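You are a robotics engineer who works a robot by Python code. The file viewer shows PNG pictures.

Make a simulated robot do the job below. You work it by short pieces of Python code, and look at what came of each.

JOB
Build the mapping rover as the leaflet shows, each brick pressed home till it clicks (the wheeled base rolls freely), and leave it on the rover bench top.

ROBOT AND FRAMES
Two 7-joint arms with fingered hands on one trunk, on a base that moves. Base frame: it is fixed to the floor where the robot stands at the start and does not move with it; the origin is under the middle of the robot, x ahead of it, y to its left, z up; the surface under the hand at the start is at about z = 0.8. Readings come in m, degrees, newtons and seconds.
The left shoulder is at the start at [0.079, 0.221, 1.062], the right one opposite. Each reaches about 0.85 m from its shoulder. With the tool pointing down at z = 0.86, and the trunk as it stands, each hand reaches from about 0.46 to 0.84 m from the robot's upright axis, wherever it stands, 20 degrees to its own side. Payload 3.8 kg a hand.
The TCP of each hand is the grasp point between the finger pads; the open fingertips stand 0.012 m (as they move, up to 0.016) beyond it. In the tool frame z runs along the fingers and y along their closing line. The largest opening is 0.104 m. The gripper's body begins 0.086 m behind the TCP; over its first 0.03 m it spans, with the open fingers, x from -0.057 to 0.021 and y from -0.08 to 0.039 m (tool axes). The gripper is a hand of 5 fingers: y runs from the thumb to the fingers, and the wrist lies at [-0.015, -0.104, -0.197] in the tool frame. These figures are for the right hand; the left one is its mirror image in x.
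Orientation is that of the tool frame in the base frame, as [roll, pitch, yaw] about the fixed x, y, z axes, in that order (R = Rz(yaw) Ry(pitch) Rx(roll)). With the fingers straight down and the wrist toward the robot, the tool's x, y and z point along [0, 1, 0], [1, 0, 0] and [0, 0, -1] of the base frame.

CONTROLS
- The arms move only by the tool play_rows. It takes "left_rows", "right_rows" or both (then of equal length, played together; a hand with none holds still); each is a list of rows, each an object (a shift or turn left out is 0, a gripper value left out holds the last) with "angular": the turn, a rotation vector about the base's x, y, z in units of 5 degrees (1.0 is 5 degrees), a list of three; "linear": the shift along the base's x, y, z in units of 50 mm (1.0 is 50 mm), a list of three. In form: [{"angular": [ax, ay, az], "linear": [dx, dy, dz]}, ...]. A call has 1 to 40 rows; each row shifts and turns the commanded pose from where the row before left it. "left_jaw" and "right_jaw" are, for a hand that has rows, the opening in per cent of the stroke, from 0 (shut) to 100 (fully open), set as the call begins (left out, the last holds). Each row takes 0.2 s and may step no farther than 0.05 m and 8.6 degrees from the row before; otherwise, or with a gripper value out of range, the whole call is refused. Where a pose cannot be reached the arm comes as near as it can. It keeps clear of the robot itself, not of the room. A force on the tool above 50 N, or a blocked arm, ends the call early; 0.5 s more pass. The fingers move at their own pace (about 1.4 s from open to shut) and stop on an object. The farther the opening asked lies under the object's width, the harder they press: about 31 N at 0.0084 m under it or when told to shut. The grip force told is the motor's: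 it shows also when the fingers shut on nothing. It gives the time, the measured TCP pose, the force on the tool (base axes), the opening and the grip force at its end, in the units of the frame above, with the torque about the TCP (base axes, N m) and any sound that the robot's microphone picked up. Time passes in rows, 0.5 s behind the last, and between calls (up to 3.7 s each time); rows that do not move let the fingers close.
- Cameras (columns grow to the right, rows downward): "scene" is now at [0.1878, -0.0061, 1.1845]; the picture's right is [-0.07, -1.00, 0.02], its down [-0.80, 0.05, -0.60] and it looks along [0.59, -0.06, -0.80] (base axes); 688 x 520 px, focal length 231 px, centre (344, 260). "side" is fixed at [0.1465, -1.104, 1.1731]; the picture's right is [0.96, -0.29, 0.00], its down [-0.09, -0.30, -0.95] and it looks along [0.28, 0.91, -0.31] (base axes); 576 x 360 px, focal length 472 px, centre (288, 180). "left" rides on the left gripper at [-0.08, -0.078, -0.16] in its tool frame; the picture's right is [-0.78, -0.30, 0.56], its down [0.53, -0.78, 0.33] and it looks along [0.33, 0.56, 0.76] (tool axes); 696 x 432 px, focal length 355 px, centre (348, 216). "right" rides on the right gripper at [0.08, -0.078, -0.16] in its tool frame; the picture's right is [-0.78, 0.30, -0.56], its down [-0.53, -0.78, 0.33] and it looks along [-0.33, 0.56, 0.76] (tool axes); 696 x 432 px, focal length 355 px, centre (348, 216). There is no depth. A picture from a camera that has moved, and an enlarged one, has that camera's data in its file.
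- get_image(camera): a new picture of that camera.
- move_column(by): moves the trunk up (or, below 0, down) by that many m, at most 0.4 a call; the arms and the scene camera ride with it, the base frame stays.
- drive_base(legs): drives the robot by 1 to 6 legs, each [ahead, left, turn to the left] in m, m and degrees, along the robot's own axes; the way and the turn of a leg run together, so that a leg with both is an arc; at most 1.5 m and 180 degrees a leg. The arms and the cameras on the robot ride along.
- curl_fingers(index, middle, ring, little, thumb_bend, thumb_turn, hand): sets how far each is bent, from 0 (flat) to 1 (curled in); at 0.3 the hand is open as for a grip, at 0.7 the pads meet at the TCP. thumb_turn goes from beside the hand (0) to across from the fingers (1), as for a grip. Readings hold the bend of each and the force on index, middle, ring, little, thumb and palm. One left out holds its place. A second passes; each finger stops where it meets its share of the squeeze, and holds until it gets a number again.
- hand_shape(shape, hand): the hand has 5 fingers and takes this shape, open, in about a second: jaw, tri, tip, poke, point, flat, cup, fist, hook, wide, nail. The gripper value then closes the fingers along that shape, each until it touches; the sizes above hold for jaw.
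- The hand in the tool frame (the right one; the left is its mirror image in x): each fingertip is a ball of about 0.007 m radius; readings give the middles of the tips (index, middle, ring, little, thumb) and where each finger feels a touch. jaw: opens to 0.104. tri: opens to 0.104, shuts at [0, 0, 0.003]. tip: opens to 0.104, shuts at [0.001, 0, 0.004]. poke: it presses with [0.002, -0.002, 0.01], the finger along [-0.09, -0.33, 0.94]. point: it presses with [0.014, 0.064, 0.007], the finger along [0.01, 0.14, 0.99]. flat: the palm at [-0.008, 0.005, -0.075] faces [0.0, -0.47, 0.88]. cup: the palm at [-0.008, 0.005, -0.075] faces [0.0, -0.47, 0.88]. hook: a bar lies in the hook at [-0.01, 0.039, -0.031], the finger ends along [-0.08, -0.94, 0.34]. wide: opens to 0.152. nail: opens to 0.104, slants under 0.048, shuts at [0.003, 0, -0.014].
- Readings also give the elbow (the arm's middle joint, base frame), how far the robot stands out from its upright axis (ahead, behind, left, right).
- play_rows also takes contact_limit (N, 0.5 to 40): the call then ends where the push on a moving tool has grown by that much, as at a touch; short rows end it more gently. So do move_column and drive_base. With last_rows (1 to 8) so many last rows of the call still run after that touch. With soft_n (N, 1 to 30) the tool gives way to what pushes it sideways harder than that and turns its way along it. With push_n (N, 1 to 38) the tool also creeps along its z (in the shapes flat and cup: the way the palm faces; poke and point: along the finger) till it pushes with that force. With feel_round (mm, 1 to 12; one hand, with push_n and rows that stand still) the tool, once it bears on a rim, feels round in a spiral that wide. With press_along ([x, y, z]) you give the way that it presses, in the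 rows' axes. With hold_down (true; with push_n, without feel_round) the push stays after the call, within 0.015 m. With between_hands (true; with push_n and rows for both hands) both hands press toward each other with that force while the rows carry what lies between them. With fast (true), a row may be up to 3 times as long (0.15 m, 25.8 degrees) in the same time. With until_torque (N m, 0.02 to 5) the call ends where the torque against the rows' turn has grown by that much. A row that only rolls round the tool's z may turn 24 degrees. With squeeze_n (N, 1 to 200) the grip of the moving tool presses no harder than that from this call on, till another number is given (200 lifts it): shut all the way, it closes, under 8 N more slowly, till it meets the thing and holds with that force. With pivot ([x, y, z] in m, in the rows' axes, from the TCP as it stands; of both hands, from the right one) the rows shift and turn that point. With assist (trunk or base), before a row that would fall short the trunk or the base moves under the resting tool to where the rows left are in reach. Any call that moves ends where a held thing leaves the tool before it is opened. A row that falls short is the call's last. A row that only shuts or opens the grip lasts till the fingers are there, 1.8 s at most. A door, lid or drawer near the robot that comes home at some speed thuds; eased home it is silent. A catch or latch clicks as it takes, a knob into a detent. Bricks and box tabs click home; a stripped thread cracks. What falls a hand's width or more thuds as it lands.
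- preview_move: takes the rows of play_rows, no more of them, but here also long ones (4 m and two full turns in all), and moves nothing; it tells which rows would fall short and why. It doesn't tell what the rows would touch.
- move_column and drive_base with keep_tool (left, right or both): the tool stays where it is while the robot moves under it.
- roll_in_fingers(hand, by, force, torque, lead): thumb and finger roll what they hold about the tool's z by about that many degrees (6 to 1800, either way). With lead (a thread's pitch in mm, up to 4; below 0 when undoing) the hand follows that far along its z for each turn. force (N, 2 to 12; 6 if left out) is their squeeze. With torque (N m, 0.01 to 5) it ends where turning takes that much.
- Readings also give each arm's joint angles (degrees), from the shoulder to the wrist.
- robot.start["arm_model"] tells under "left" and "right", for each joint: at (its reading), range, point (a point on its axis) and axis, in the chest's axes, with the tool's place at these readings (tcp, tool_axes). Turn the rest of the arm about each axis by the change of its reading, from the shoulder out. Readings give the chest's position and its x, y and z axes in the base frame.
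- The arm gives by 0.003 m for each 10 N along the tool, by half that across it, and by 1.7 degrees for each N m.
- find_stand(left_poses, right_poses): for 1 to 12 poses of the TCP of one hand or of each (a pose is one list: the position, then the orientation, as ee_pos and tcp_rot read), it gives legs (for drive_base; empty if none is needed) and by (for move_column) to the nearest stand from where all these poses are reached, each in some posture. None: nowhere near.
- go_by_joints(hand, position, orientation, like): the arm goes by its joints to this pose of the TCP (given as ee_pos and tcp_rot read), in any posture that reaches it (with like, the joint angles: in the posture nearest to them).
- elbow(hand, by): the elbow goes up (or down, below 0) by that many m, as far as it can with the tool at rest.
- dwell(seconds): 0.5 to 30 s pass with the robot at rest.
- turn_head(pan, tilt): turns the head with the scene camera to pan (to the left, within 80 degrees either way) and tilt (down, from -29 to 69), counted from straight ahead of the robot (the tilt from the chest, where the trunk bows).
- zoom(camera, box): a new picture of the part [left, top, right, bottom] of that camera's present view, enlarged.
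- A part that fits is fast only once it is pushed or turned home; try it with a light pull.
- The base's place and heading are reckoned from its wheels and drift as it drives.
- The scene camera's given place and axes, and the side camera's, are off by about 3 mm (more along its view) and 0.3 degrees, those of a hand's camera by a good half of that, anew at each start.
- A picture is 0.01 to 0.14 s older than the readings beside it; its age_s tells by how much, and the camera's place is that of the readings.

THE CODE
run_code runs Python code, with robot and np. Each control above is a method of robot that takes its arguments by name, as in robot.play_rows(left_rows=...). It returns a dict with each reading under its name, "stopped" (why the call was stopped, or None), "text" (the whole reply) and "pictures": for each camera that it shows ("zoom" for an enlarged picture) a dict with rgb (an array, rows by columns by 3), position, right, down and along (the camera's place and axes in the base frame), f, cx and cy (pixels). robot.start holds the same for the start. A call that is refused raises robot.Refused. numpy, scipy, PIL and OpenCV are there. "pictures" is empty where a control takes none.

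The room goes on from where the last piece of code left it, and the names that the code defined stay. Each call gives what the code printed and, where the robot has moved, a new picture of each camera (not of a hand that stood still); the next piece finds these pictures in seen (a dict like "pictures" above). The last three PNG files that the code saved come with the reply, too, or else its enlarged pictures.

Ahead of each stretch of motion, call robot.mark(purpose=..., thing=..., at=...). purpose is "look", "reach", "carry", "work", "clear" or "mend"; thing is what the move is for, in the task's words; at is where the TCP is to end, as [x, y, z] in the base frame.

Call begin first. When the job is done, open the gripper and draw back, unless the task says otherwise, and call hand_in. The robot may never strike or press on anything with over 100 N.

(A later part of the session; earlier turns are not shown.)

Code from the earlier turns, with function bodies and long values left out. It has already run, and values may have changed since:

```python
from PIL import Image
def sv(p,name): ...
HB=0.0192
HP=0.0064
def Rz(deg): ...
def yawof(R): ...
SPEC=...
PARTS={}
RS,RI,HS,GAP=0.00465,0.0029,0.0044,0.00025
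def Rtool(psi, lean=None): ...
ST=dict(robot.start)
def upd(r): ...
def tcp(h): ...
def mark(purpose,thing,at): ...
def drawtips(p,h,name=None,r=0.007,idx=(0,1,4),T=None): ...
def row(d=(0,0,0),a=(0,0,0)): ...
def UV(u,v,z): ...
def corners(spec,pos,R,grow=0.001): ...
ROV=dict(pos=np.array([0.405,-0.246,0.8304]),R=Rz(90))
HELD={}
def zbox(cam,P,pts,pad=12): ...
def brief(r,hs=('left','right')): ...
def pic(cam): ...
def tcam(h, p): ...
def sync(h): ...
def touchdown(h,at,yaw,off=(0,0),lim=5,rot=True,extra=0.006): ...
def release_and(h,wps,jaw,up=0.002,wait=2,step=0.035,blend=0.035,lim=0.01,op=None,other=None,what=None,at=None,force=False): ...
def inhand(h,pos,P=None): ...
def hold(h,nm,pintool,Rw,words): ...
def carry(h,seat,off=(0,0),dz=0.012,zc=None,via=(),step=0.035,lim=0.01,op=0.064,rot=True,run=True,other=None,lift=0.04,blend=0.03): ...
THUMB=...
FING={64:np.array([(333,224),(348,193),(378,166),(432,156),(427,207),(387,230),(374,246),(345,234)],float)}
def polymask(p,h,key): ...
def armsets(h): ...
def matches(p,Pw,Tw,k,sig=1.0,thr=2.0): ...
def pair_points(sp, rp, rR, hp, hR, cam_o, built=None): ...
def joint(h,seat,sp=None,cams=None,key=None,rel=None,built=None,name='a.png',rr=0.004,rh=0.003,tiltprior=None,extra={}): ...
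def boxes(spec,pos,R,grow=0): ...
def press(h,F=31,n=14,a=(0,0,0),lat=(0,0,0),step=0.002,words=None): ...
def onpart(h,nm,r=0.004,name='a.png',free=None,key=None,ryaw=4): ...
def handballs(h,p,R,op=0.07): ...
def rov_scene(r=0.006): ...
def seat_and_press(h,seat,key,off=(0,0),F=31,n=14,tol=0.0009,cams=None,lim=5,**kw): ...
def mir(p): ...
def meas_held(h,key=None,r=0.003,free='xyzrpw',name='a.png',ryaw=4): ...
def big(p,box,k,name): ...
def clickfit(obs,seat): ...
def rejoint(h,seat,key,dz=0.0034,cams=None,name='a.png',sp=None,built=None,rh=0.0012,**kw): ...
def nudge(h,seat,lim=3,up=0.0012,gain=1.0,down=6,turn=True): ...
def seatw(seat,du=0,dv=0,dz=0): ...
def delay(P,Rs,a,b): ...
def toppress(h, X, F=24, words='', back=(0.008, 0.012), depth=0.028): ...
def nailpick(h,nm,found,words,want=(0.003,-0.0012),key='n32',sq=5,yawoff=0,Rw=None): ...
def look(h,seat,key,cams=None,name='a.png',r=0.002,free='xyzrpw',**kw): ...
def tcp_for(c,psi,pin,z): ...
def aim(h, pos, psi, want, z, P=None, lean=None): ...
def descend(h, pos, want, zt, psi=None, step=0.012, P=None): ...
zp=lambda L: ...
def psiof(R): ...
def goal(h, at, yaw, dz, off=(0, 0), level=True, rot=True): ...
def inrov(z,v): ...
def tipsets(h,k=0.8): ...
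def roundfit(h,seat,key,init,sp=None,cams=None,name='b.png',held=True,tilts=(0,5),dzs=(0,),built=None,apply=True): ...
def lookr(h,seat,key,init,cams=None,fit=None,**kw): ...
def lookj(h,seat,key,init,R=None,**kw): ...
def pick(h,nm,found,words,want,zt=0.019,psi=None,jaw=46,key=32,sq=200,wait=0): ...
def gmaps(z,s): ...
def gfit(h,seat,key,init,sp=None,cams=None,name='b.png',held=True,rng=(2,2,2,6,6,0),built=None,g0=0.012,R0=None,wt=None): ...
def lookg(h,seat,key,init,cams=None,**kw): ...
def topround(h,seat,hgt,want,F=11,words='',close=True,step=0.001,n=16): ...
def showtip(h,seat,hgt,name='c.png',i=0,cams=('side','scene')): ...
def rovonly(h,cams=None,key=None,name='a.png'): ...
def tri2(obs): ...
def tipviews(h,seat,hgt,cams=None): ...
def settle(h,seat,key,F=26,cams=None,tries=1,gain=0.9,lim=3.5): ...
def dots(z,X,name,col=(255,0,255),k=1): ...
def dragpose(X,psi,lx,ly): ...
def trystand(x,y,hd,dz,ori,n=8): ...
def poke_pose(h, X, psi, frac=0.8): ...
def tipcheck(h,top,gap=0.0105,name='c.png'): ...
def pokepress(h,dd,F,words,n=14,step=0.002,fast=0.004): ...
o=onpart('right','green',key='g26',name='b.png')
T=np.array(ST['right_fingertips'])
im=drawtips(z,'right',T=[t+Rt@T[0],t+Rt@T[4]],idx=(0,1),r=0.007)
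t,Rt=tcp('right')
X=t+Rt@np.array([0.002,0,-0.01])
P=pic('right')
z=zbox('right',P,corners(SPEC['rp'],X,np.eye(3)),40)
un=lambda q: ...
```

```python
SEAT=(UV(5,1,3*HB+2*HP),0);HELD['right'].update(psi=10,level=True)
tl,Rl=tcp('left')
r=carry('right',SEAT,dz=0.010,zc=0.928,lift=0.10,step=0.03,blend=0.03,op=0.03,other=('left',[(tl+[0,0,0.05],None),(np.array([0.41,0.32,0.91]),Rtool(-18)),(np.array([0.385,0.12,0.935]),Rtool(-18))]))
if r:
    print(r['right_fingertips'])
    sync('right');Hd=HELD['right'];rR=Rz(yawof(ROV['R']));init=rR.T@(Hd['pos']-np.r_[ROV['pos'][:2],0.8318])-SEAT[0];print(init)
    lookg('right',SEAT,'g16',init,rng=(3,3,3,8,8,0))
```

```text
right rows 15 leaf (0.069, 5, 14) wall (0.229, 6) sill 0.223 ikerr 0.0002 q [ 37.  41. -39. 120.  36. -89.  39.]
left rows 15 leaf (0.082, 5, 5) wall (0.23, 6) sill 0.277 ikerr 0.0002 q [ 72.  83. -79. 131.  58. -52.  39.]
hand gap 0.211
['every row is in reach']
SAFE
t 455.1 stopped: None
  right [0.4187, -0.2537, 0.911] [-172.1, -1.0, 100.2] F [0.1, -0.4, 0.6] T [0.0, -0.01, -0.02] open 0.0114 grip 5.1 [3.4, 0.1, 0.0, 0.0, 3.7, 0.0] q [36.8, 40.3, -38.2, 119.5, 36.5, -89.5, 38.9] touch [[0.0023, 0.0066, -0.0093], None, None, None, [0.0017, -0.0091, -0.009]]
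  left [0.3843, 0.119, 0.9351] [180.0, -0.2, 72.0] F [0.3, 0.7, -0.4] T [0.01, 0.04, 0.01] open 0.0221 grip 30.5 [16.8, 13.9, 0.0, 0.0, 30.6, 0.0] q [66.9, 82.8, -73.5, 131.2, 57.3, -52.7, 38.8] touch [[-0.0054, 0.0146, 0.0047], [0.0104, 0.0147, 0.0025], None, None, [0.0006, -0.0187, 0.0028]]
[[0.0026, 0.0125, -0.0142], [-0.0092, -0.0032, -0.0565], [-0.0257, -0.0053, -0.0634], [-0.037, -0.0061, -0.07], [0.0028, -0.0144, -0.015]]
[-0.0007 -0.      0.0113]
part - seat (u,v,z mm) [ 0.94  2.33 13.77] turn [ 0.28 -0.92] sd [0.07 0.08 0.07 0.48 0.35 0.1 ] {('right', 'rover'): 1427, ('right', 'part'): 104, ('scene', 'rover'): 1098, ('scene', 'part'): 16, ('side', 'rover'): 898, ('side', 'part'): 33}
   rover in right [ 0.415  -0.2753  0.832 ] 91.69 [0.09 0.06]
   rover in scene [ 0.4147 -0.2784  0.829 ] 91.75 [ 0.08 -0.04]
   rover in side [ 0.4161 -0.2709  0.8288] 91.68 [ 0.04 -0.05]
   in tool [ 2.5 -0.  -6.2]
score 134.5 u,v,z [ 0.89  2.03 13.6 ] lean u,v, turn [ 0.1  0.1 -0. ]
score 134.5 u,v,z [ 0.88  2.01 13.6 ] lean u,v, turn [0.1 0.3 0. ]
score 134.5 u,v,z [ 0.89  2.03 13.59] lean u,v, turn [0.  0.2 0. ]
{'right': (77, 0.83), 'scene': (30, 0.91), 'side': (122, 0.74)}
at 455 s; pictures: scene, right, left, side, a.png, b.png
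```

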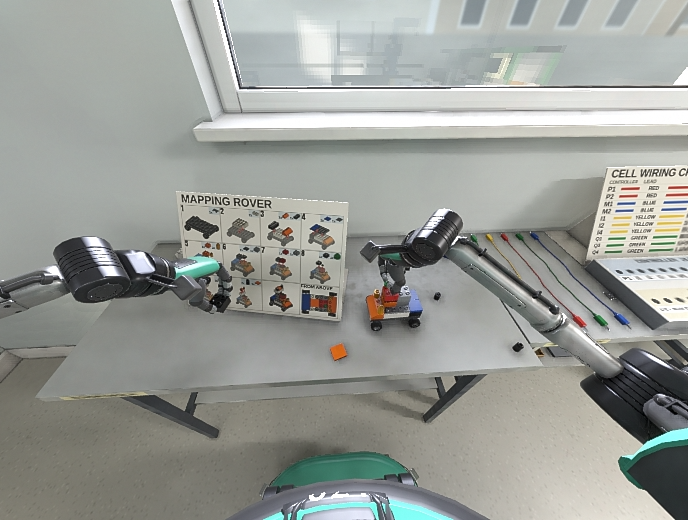

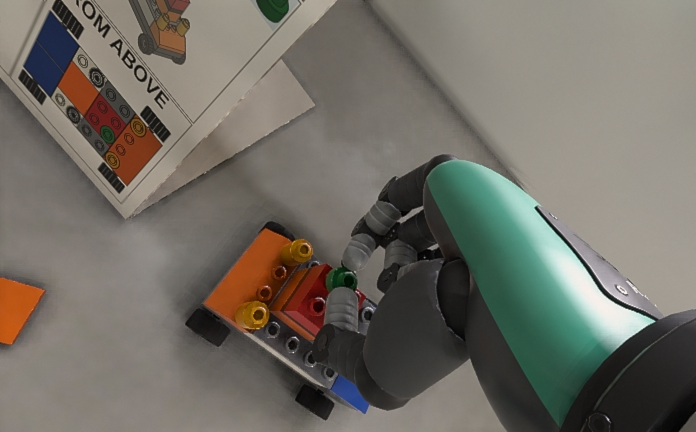

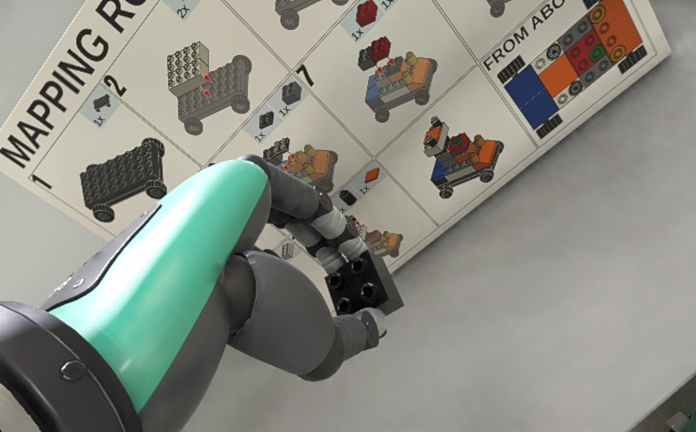

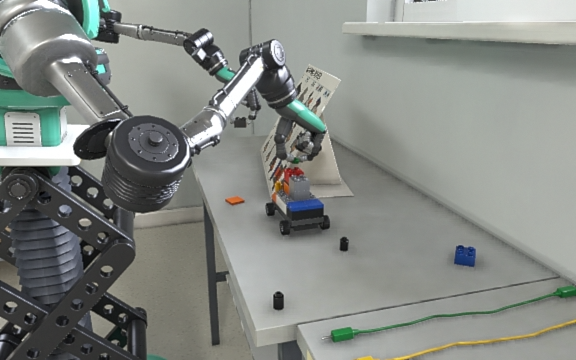

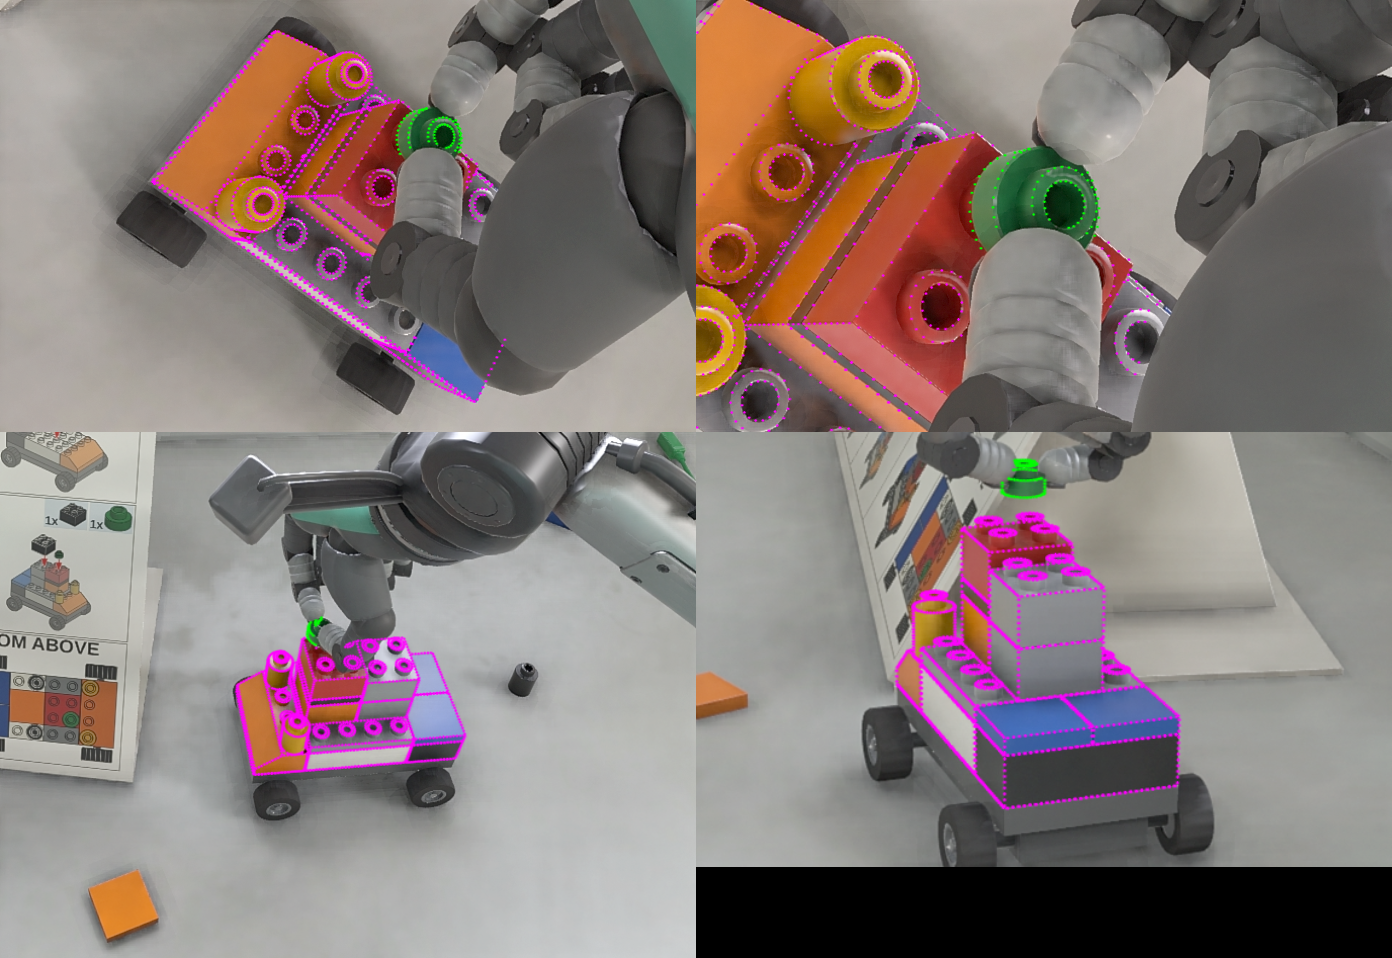

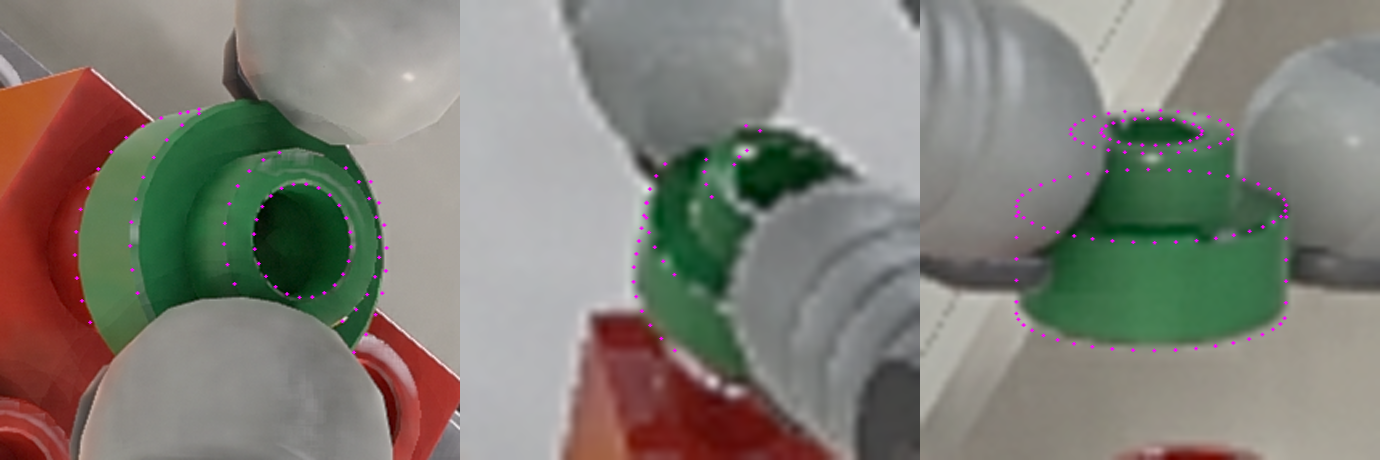

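```python
ROV['R']=Rz(yawof(ROV['R']))
r=touchdown('right',*SEAT,off=(0.0001,0.0003),lim=2.5,rot=False,extra=0.004)
lookg('right',SEAT,'g16',(0,0,0.0036),rng=(2,2,2,8,8,0))
```

```text
t 457.3 stopped: stopped in row 8 (right hand): the force on the tool changed by as much as was asked; the commanded pose now lies on the row's line, as far along as the tool got
  right [0.4206, -0.2554, 0.9004] [-172.1, -1.0, 100.2] F [1.2, 0.1, 1.4] T [-0.01, -0.01, 0.01] open 0.0115 grip 5.0 [3.6, 0.1, 0.1, 0.0, 2.9, 0.1] q [35.9, 40.3, -38.6, 118.5, 35.7, -88.0, 38.5] touch [[0.003, 0.0075, -0.0086], None, None, None, [0.0034, -0.0092, -0.0084]]
part - seat (u,v,z mm) [0.08 0.22 2.76] turn [-1.61 -4.12] sd [0.06 0.09 0.08 0.56 0.38 0.1 ] {('right', 'rover'): 1349, ('right', 'part'): 85, ('scene', 'rover'): 1063, ('scene', 'part'): 21, ('side', 'rover'): 843, ('side', 'part'): 28}
   rover in right [ 0.4127 -0.2757  0.8332] 91.67 [ 0.18 -0.11]
   rover in scene [ 0.4147 -0.2784  0.8288] 91.74 [ 0.15 -0.03]
   rover in side [ 0.4158 -0.2716  0.8291] 91.61 [ 0.08 -0.02]
   in tool [ 3.  -0.  -5.6]
score 141.2 u,v,z [ 0.02 -0.03  2.94] lean u,v, turn [-0.   2.3 -0. ]
score 141.2 u,v,z [ 0.02 -0.03  2.95] lean u,v, turn [-0.1  2.3  0. ]
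score 141.2 u,v,z [ 0.   -0.04  2.93] lean u,v, turn [0.1 2.4 0. ]
{'right': (79, 0.83), 'scene': (42, 0.84), 'side': (122, 0.74)}
at 457 s; pictures: scene, right, side, a.png, b.png
```

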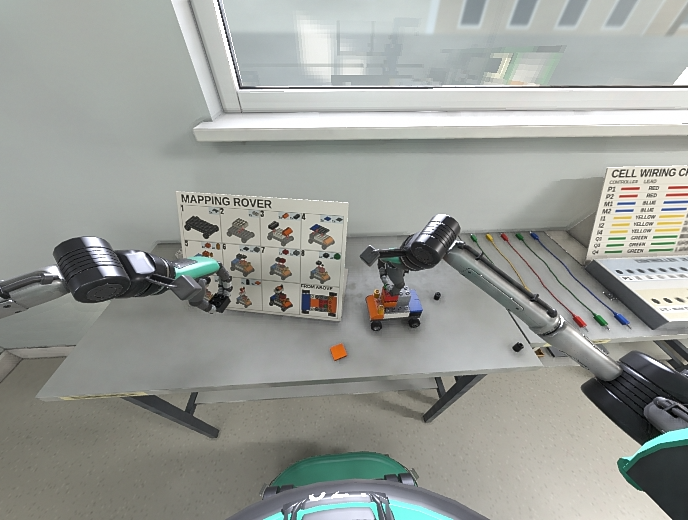

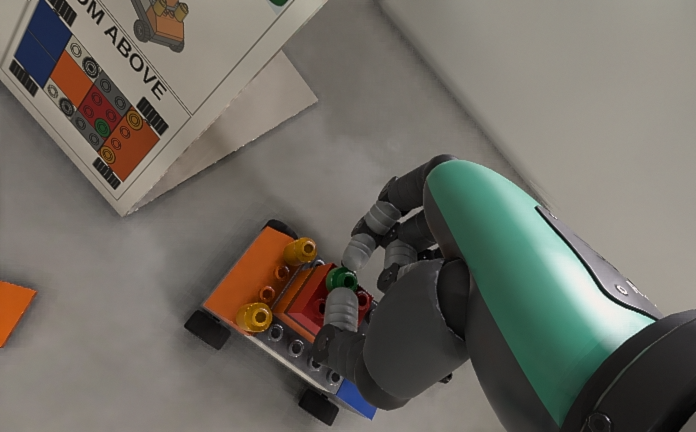

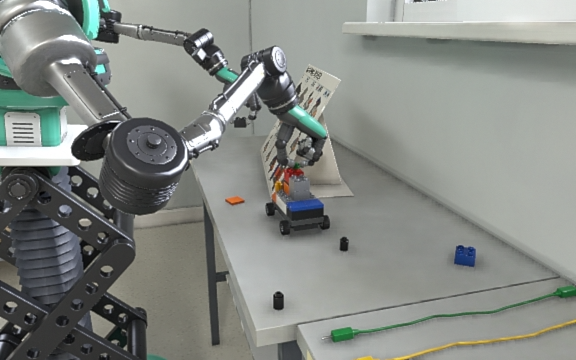

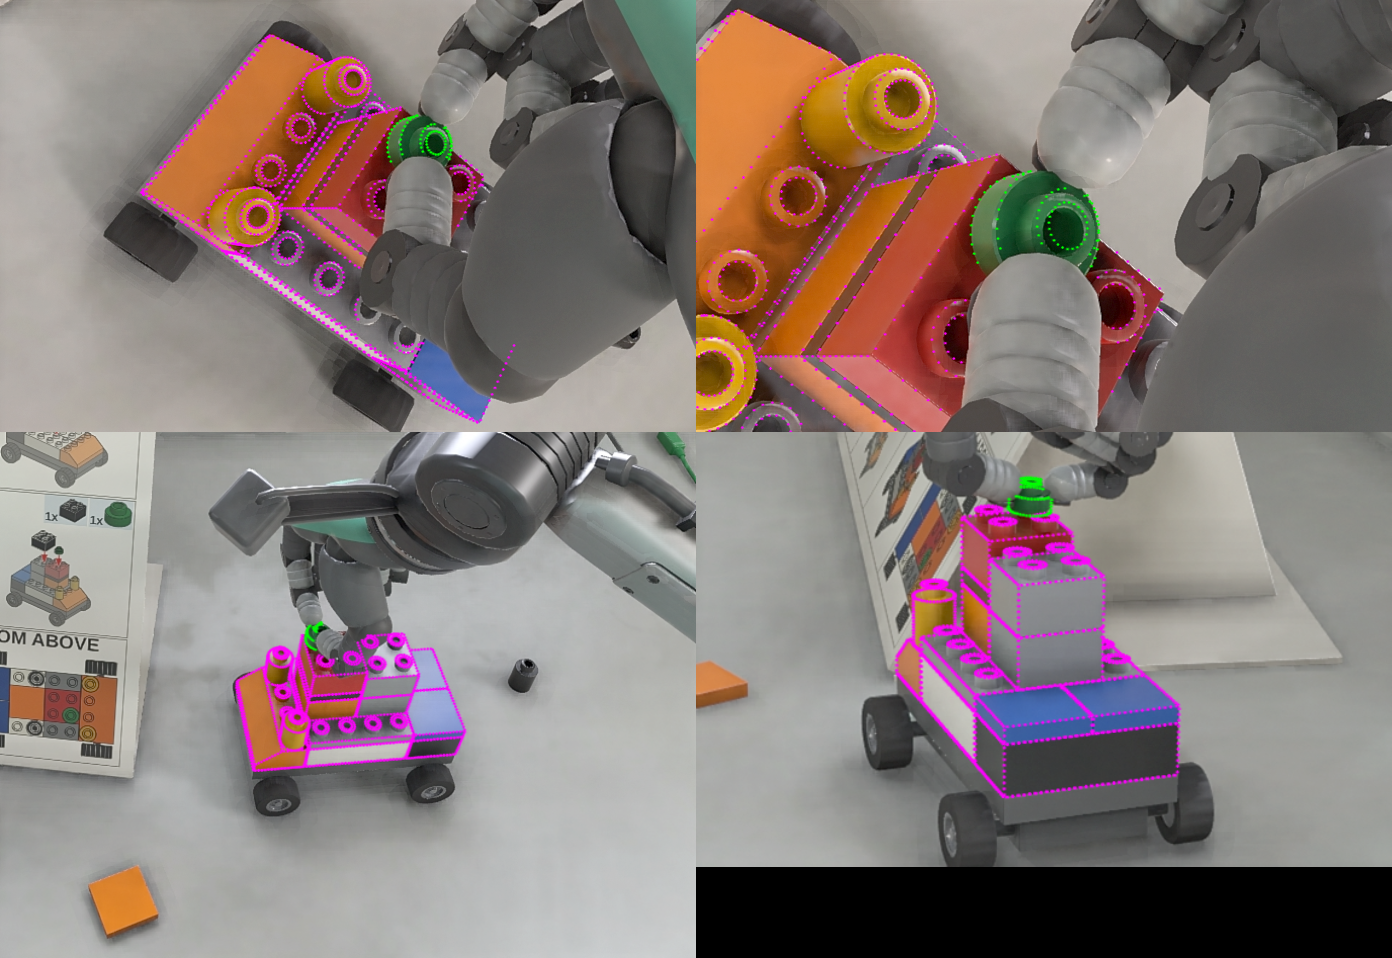

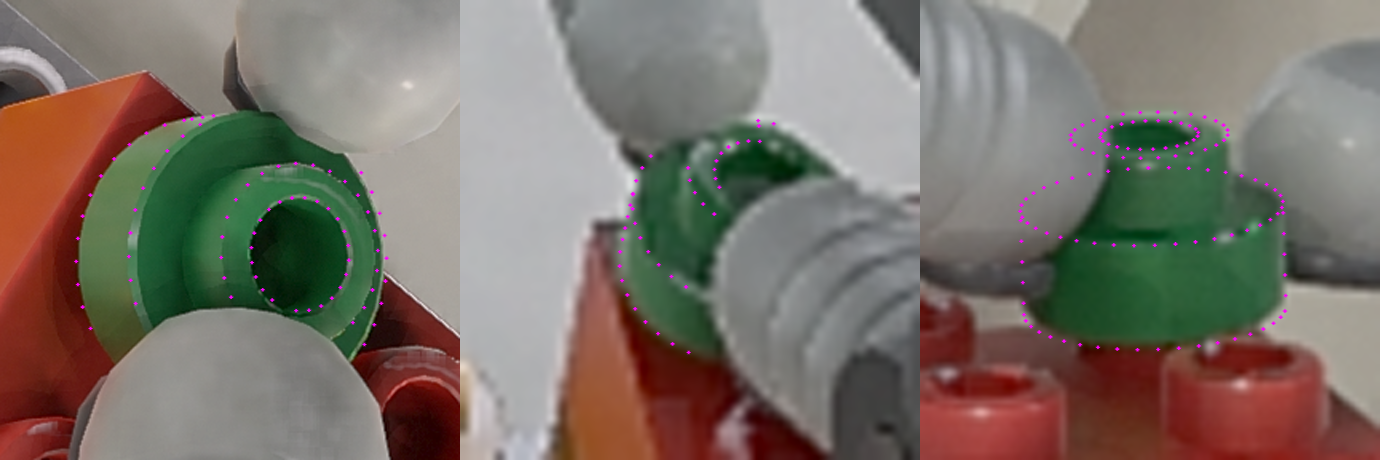

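```python
t,Rt=tcp('right');top=SEAT[0]+[0,0,0.003+HP+HS];Xw=HELD['right']['pos']+[0,0,HP+HS]
g=poke_pose('right',Xw+[0,0,0.0068+0.011],25);print(Xw,g[0])
r=release_and('right',[(t+[0,0,0.022],None),g],25,up=0.0006,wait=2,step=0.03,blend=0.01,what=('reach','green round plate'))
if r:
    r=upd(robot.hand_shape(shape='poke',hand='right'));brief(r,['right']);print(r['right_fingertips'])
    lookg('right',SEAT,None,(0,0,0.0033),sp=SPEC['rp'],rng=(2,2,2,8,8,0));e=tipcheck('right',top)
```

```text
[ 0.4203 -0.2516  0.9174] [ 0.4198 -0.254   0.9374]
right rows 8 leaf (0.071, 5, 0) wall (0.279, 9) sill 0.255 ikerr 0.0002 q [ 19.  55. -27. 131.  38. -56.  30.]
hand gap 0.212
['every row is in reach']
SAFE
t 460.8 stopped: None
  right [0.4202, -0.255, 0.9365] [164.2, -4.1, 115.2] F [-0.2, 0.3, -0.9] T [-0.01, -0.01, -0.03] open 0.0266 grip 0.0 [0.0, 0.0, 0.0, 0.1, 0.1, 0.1] q [18.9, 54.7, -27.1, 130.9, 36.6, -55.5, 30.3] touch None
t 462.4 stopped: None
  right [0.4202, -0.2552, 0.9364] [164.1, -4.1, 115.2] F [-0.2, -0.1, -0.7] T [0.03, -0.03, 0.01] open 0.0 grip 0.0 [0.0, 0.1, 0.1, 0.1, 0.0, 0.0] q [18.9, 54.7, -27.1, 130.9, 36.6, -55.6, 30.4] touch None
[[0.0012, 0.003, 0.0031], [-0.0094, -0.0038, -0.0418], [-0.0241, -0.0069, -0.0519], [-0.0397, -0.0088, -0.0558], [0.0093, 0.0022, -0.0382]]
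part - seat (u,v,z mm) [-0.04 -0.3   2.93] turn [-1.63  6.09] sd [0.04 0.07 0.07 0.37 0.29 0.1 ] {('right', 'rover'): 1409, ('right', 'part'): 168, ('scene', 'rover'): 1096, ('scene', 'part'): 81, ('side', 'rover'): 879, ('side', 'part'): 46}
   rover in right [ 0.4132 -0.2755  0.8315] 91.67 [0.   0.08]
   rover in scene [ 0.4145 -0.2787  0.8292] 91.79 [0.11 0.01]
   rover in side [ 0.4162 -0.2708  0.8286] 91.73 [ 0.11 -0.08]
score 213.4 u,v,z [ 0.03 -0.22  2.85] lean u,v, turn [-2.4  5.4  0. ]
score 213.4 u,v,z [ 0.03 -0.2   2.86] lean u,v, turn [-2.4  5.4 -0. ]
score 213.4 u,v,z [ 0.03 -0.21  2.85] lean u,v, turn [-2.4  5.4 -0. ]
{'right': (122, 0.77), 'scene': (122, 0.84), 'side': (122, 0.8)}
tip - top (u,v,z) [ 0.8  0.5 18.6]
at 462 s; pictures: scene, right, side, a.png, b.png, c.png
```

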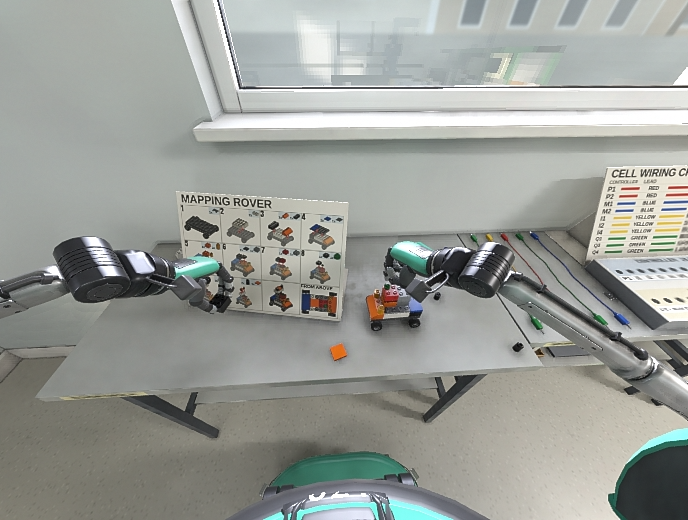

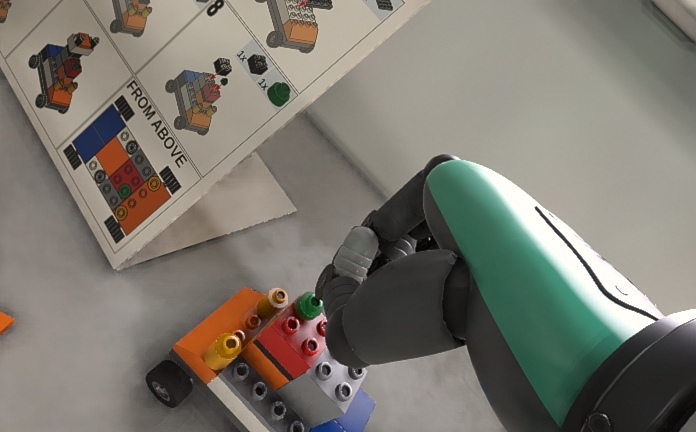

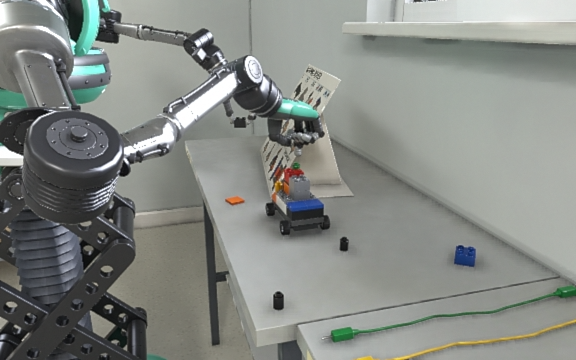

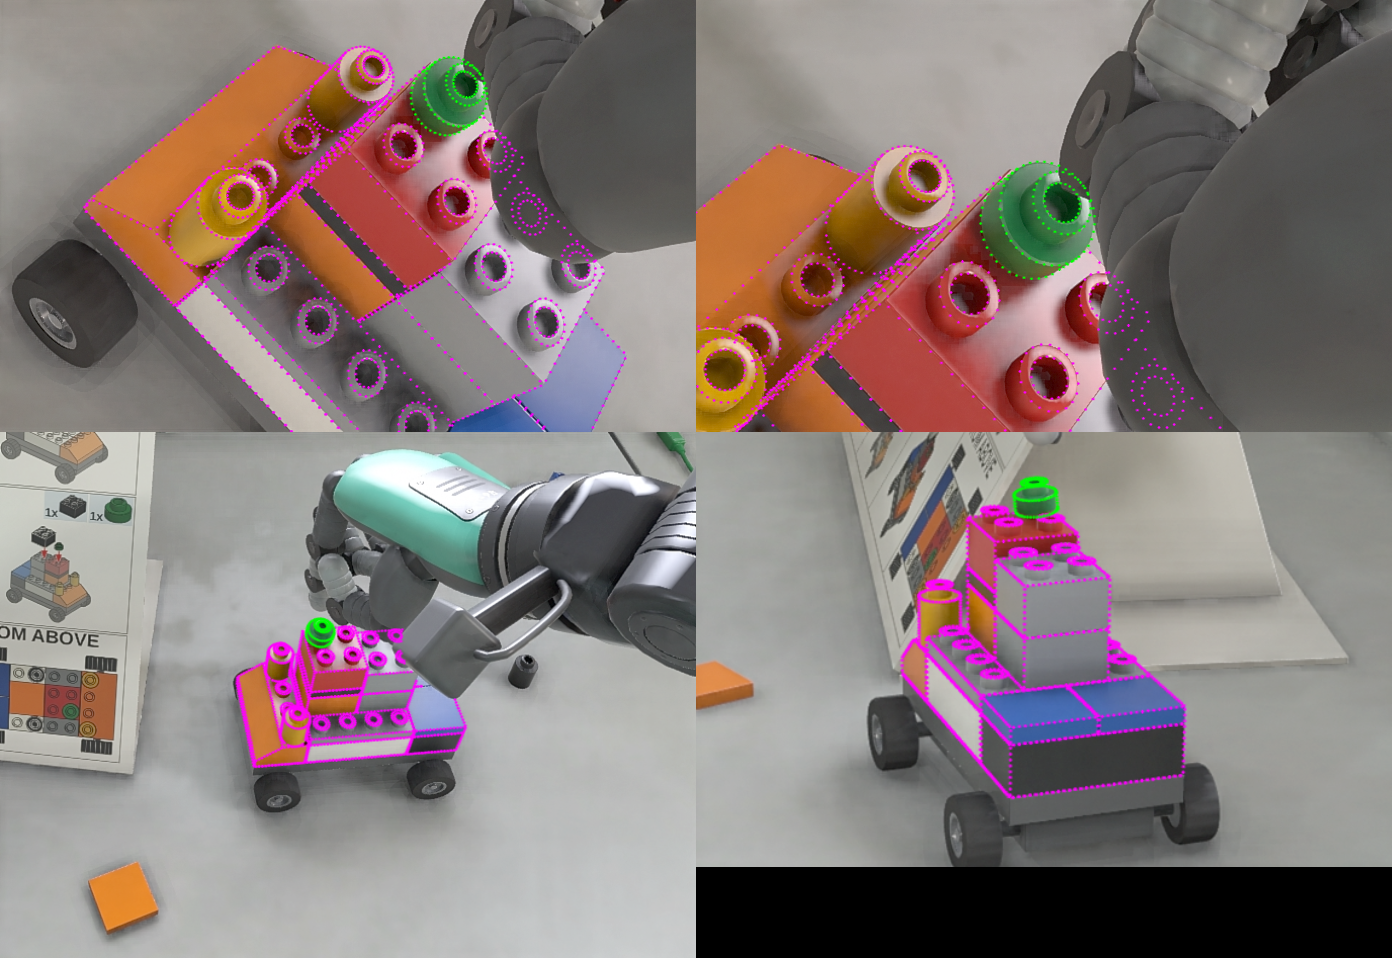

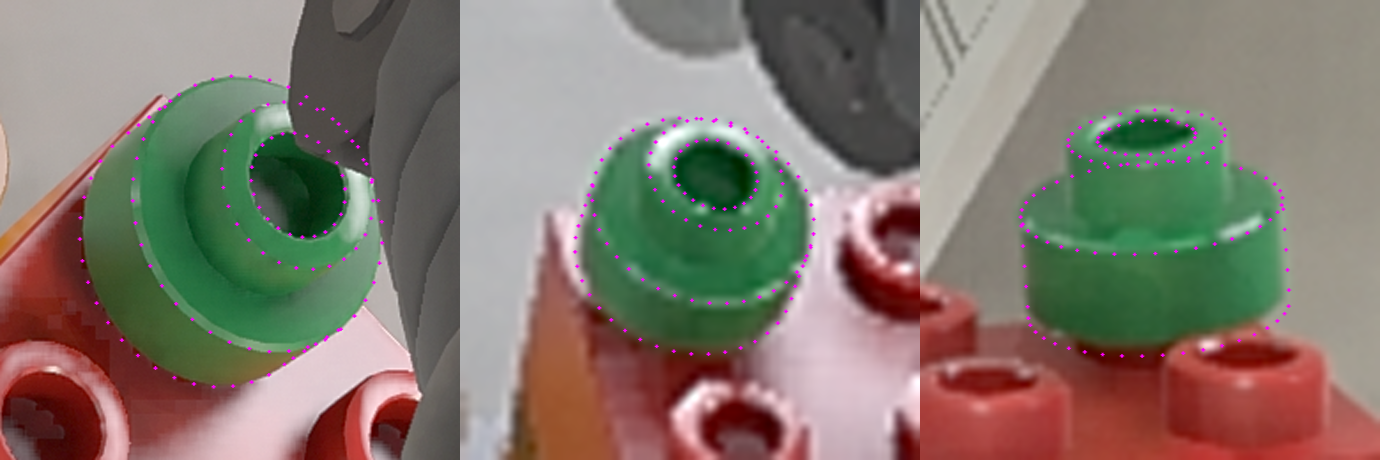

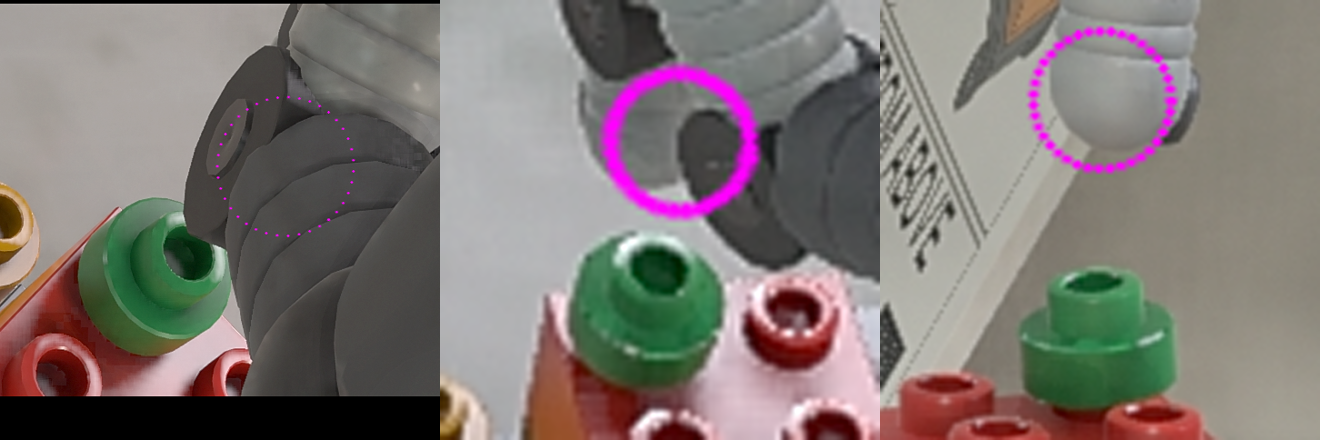

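```python
dd=-(Rz(yawof(ROV['R']))@np.r_[e[:2],0])
mark('reach','green round plate',tcp('right')[0]+dd-[0,0,0.008])
r=upd(robot.play_rows(right_rows=[row(dd*0.5+[0,0,-0.002]),row(dd*0.5+[0,0,-0.003]),row([0,0,-0.002]),row([0,0,-0.001])]));brief(r,['right']);print(r['right_fingertips'][0])
lookg('right',SEAT,None,(0,0,0.003),sp=SPEC['rp'],rng=(1.5,1.5,1,8,8,0),cams=('right','scene','side'));e=tipcheck('right',top)
```

```text
t 463.5 stopped: None
  right [0.42, -0.2545, 0.9296] [164.1, -4.1, 115.2] F [0.9, 0.7, 0.0] T [-0.01, 0.0, -0.02] open 0.0 grip 0.0 [0.0, 0.0, 0.0, 0.0, 0.0, 0.1] q [18.2, 54.4, -27.5, 130.1, 35.7, -54.5, 30.2] touch None
[0.0027, 0.001, 0.0033]
part - seat (u,v,z mm) [ 0.03 -0.18  2.89] turn [-2.63  2.99] sd [0.04 0.08 0.07 0.43 0.32 0.1 ] {('right', 'rover'): 1433, ('right', 'part'): 122, ('scene', 'rover'): 1024, ('scene', 'part'): 38, ('side', 'rover'): 951, ('side', 'part'): 33}
   rover in right [ 0.4133 -0.2762  0.8312] 91.75 [0.03 0.04]
   rover in scene [ 0.4145 -0.2787  0.8291] 91.78 [0.09 0.  ]
   rover in side [ 0.4161 -0.271   0.8287] 91.67 [ 0.08 -0.08]
score 184.2 u,v,z [-0.03 -0.19  2.99] lean u,v, turn [-1.8  5.7 -0. ]
score 184.2 u,v,z [-0.02 -0.18  2.99] lean u,v, turn [-1.9  5.6 -0. ]
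score 184.2 u,v,z [-0.01 -0.18  3.  ] lean u,v, turn [-1.9  5.7 -0. ]
{'right': (97, 0.82), 'scene': (91, 0.84), 'side': (122, 0.8)}
tip - top (u,v,z) [ 0.2 -0.3 10.9]
at 464 s; pictures: scene, right, side, a.png, b.png, c.png
```

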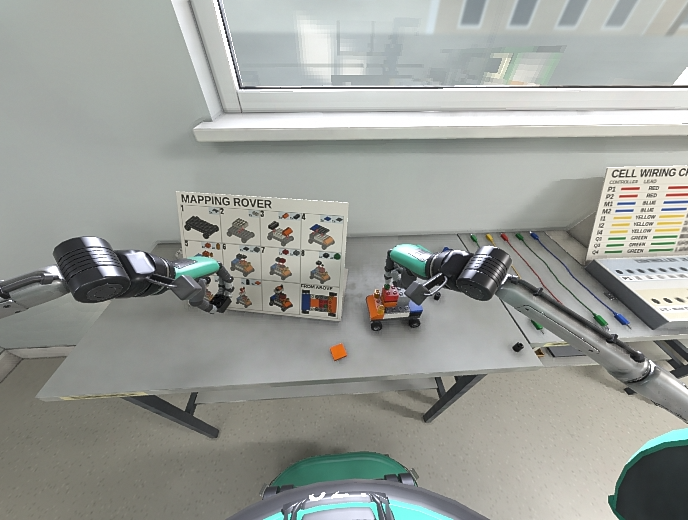

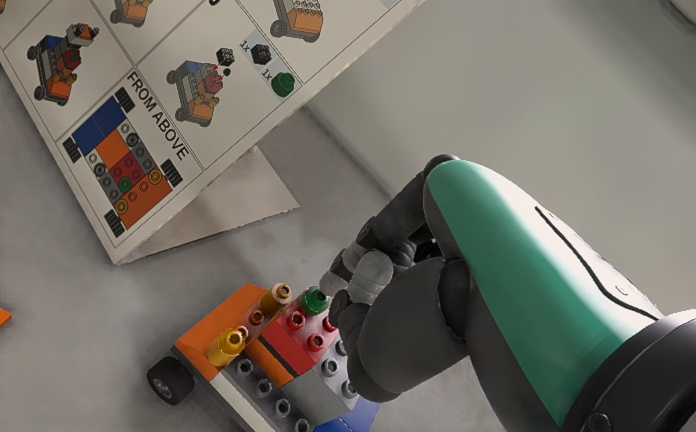

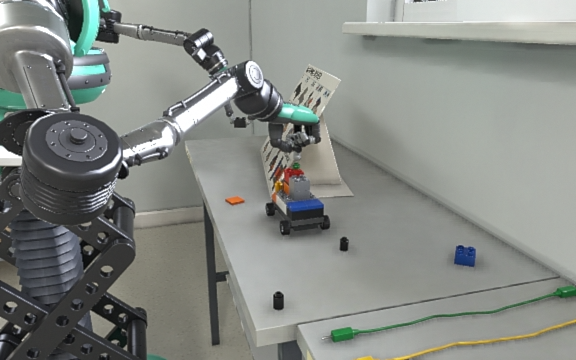

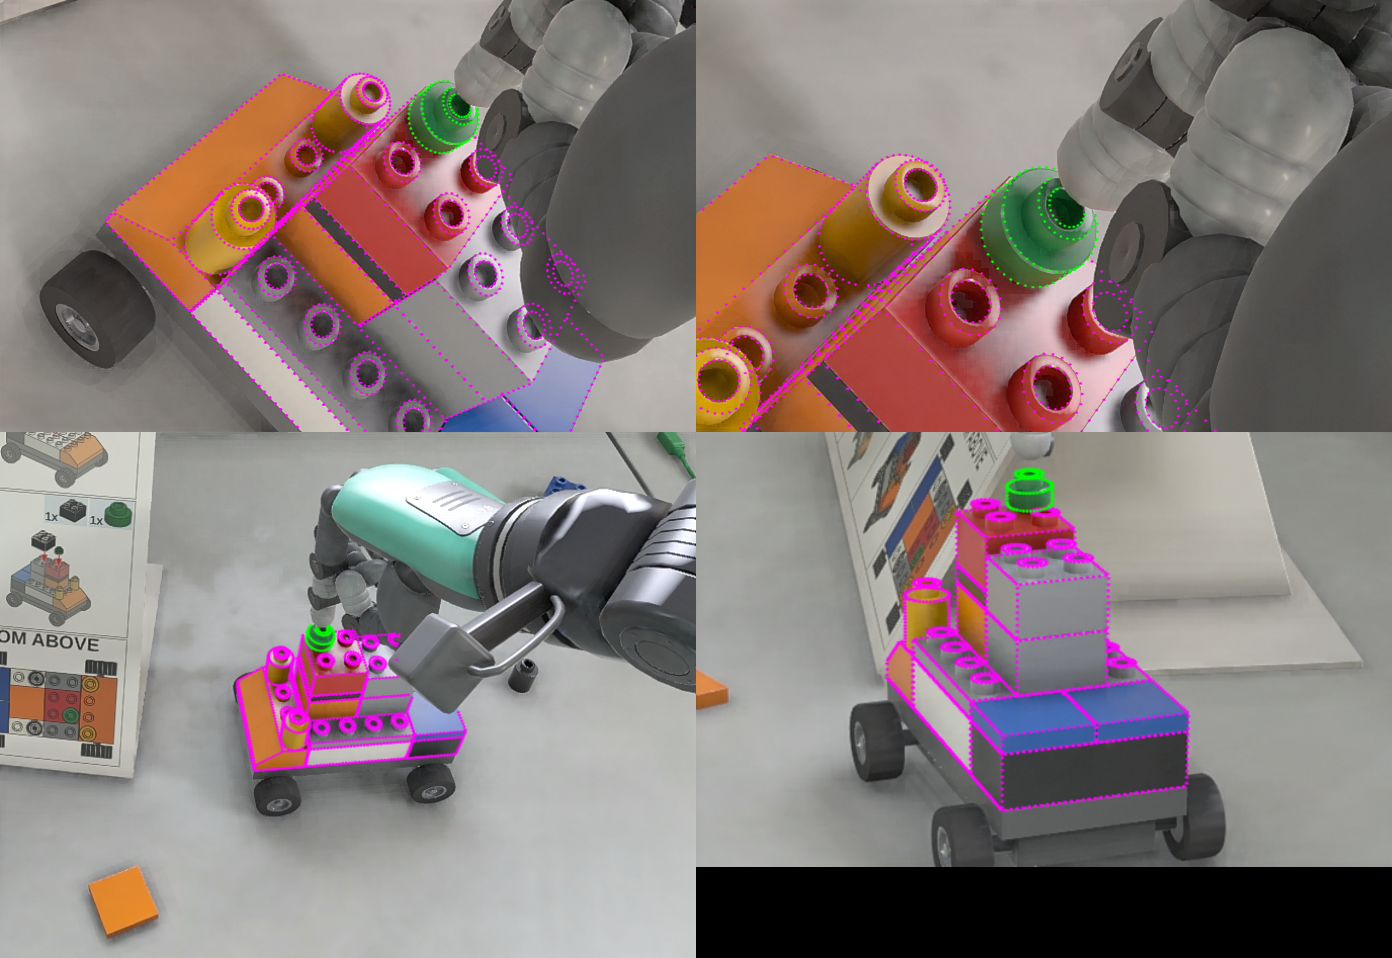

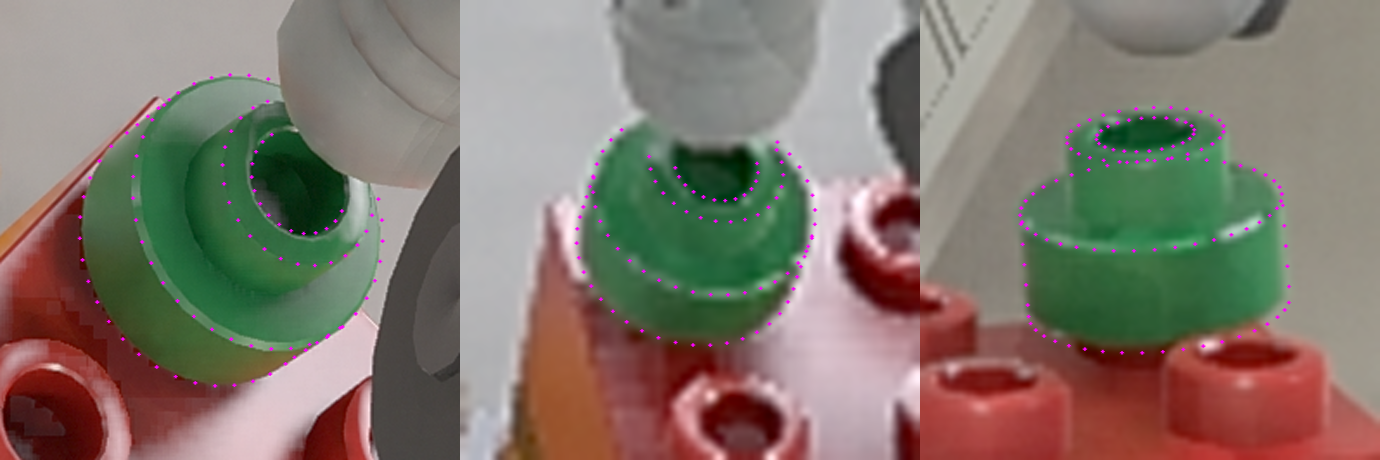

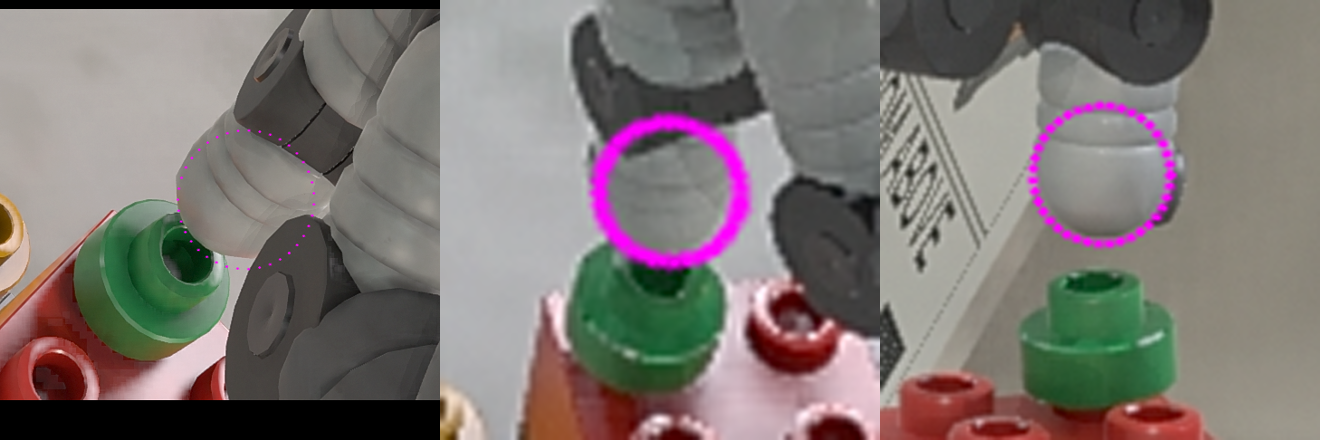

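```python
dd=-(Rz(yawof(ROV['R']))@np.r_[e[:2]+[0.0002,-0.0001],0])
r=pokepress('right',dd,16,'green round plate',n=12)
lookg('right',SEAT,None,(0,0,0.001),sp=SPEC['rp'],rng=(1.5,1.5,2.5,8,8,0))
```

```text
t 466.4 stopped: stopped in row 12 (right hand): the force on the tool changed by as much as was asked; the commanded pose now lies on the row's line, as far along as the tool got
  right [0.4213, -0.2542, 0.9206] [163.5, -4.1, 115.3] F [1.1, 0.9, 3.2] T [0.01, 0.02, 0.0] open 0.0 grip 0.0 [4.3, 0.0, 0.1, 0.0, 0.1, 0.0] q [16.5, 54.3, -27.6, 129.5, 34.4, -52.1, 30.1] touch [[0.0012, -0.0014, 0.0083], None, None, None, None]
  + heard : click
[0.0021, -0.0008, 0.0035]
part - seat (u,v,z mm) [-0.04  0.1   0.74] turn [ 0.41 -0.67] sd [0.06 0.1  0.09 0.51 0.5  0.1 ] {('right', 'rover'): 1308, ('right', 'part'): 76, ('scene', 'rover'): 1001, ('scene', 'part'): 35, ('side', 'rover'): 888, ('side', 'part'): 25}
   rover in right [ 0.4132 -0.2768  0.8326] 91.75 [0.11 0.1 ]
   rover in scene [ 0.4143 -0.279   0.8293] 91.77 [0.14 0.01]
   rover in side [ 0.416  -0.2716  0.8288] 91.65 [ 0.14 -0.04]
score 127.0 u,v,z [-0.03 -0.01  0.32] lean u,v, turn [-0.  -2.1 -0. ]
score 127.0 u,v,z [-0.03 -0.02  0.31] lean u,v, turn [-0.  -2.1  0. ]
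score 127.0 u,v,z [-0.02 -0.02  0.32] lean u,v, turn [-0.1 -2.1  0. ]
{'right': (56, 0.8), 'scene': (54, 0.84), 'side': (122, 0.75)}
at 467 s; pictures: scene, right, side, a.png, b.png
```

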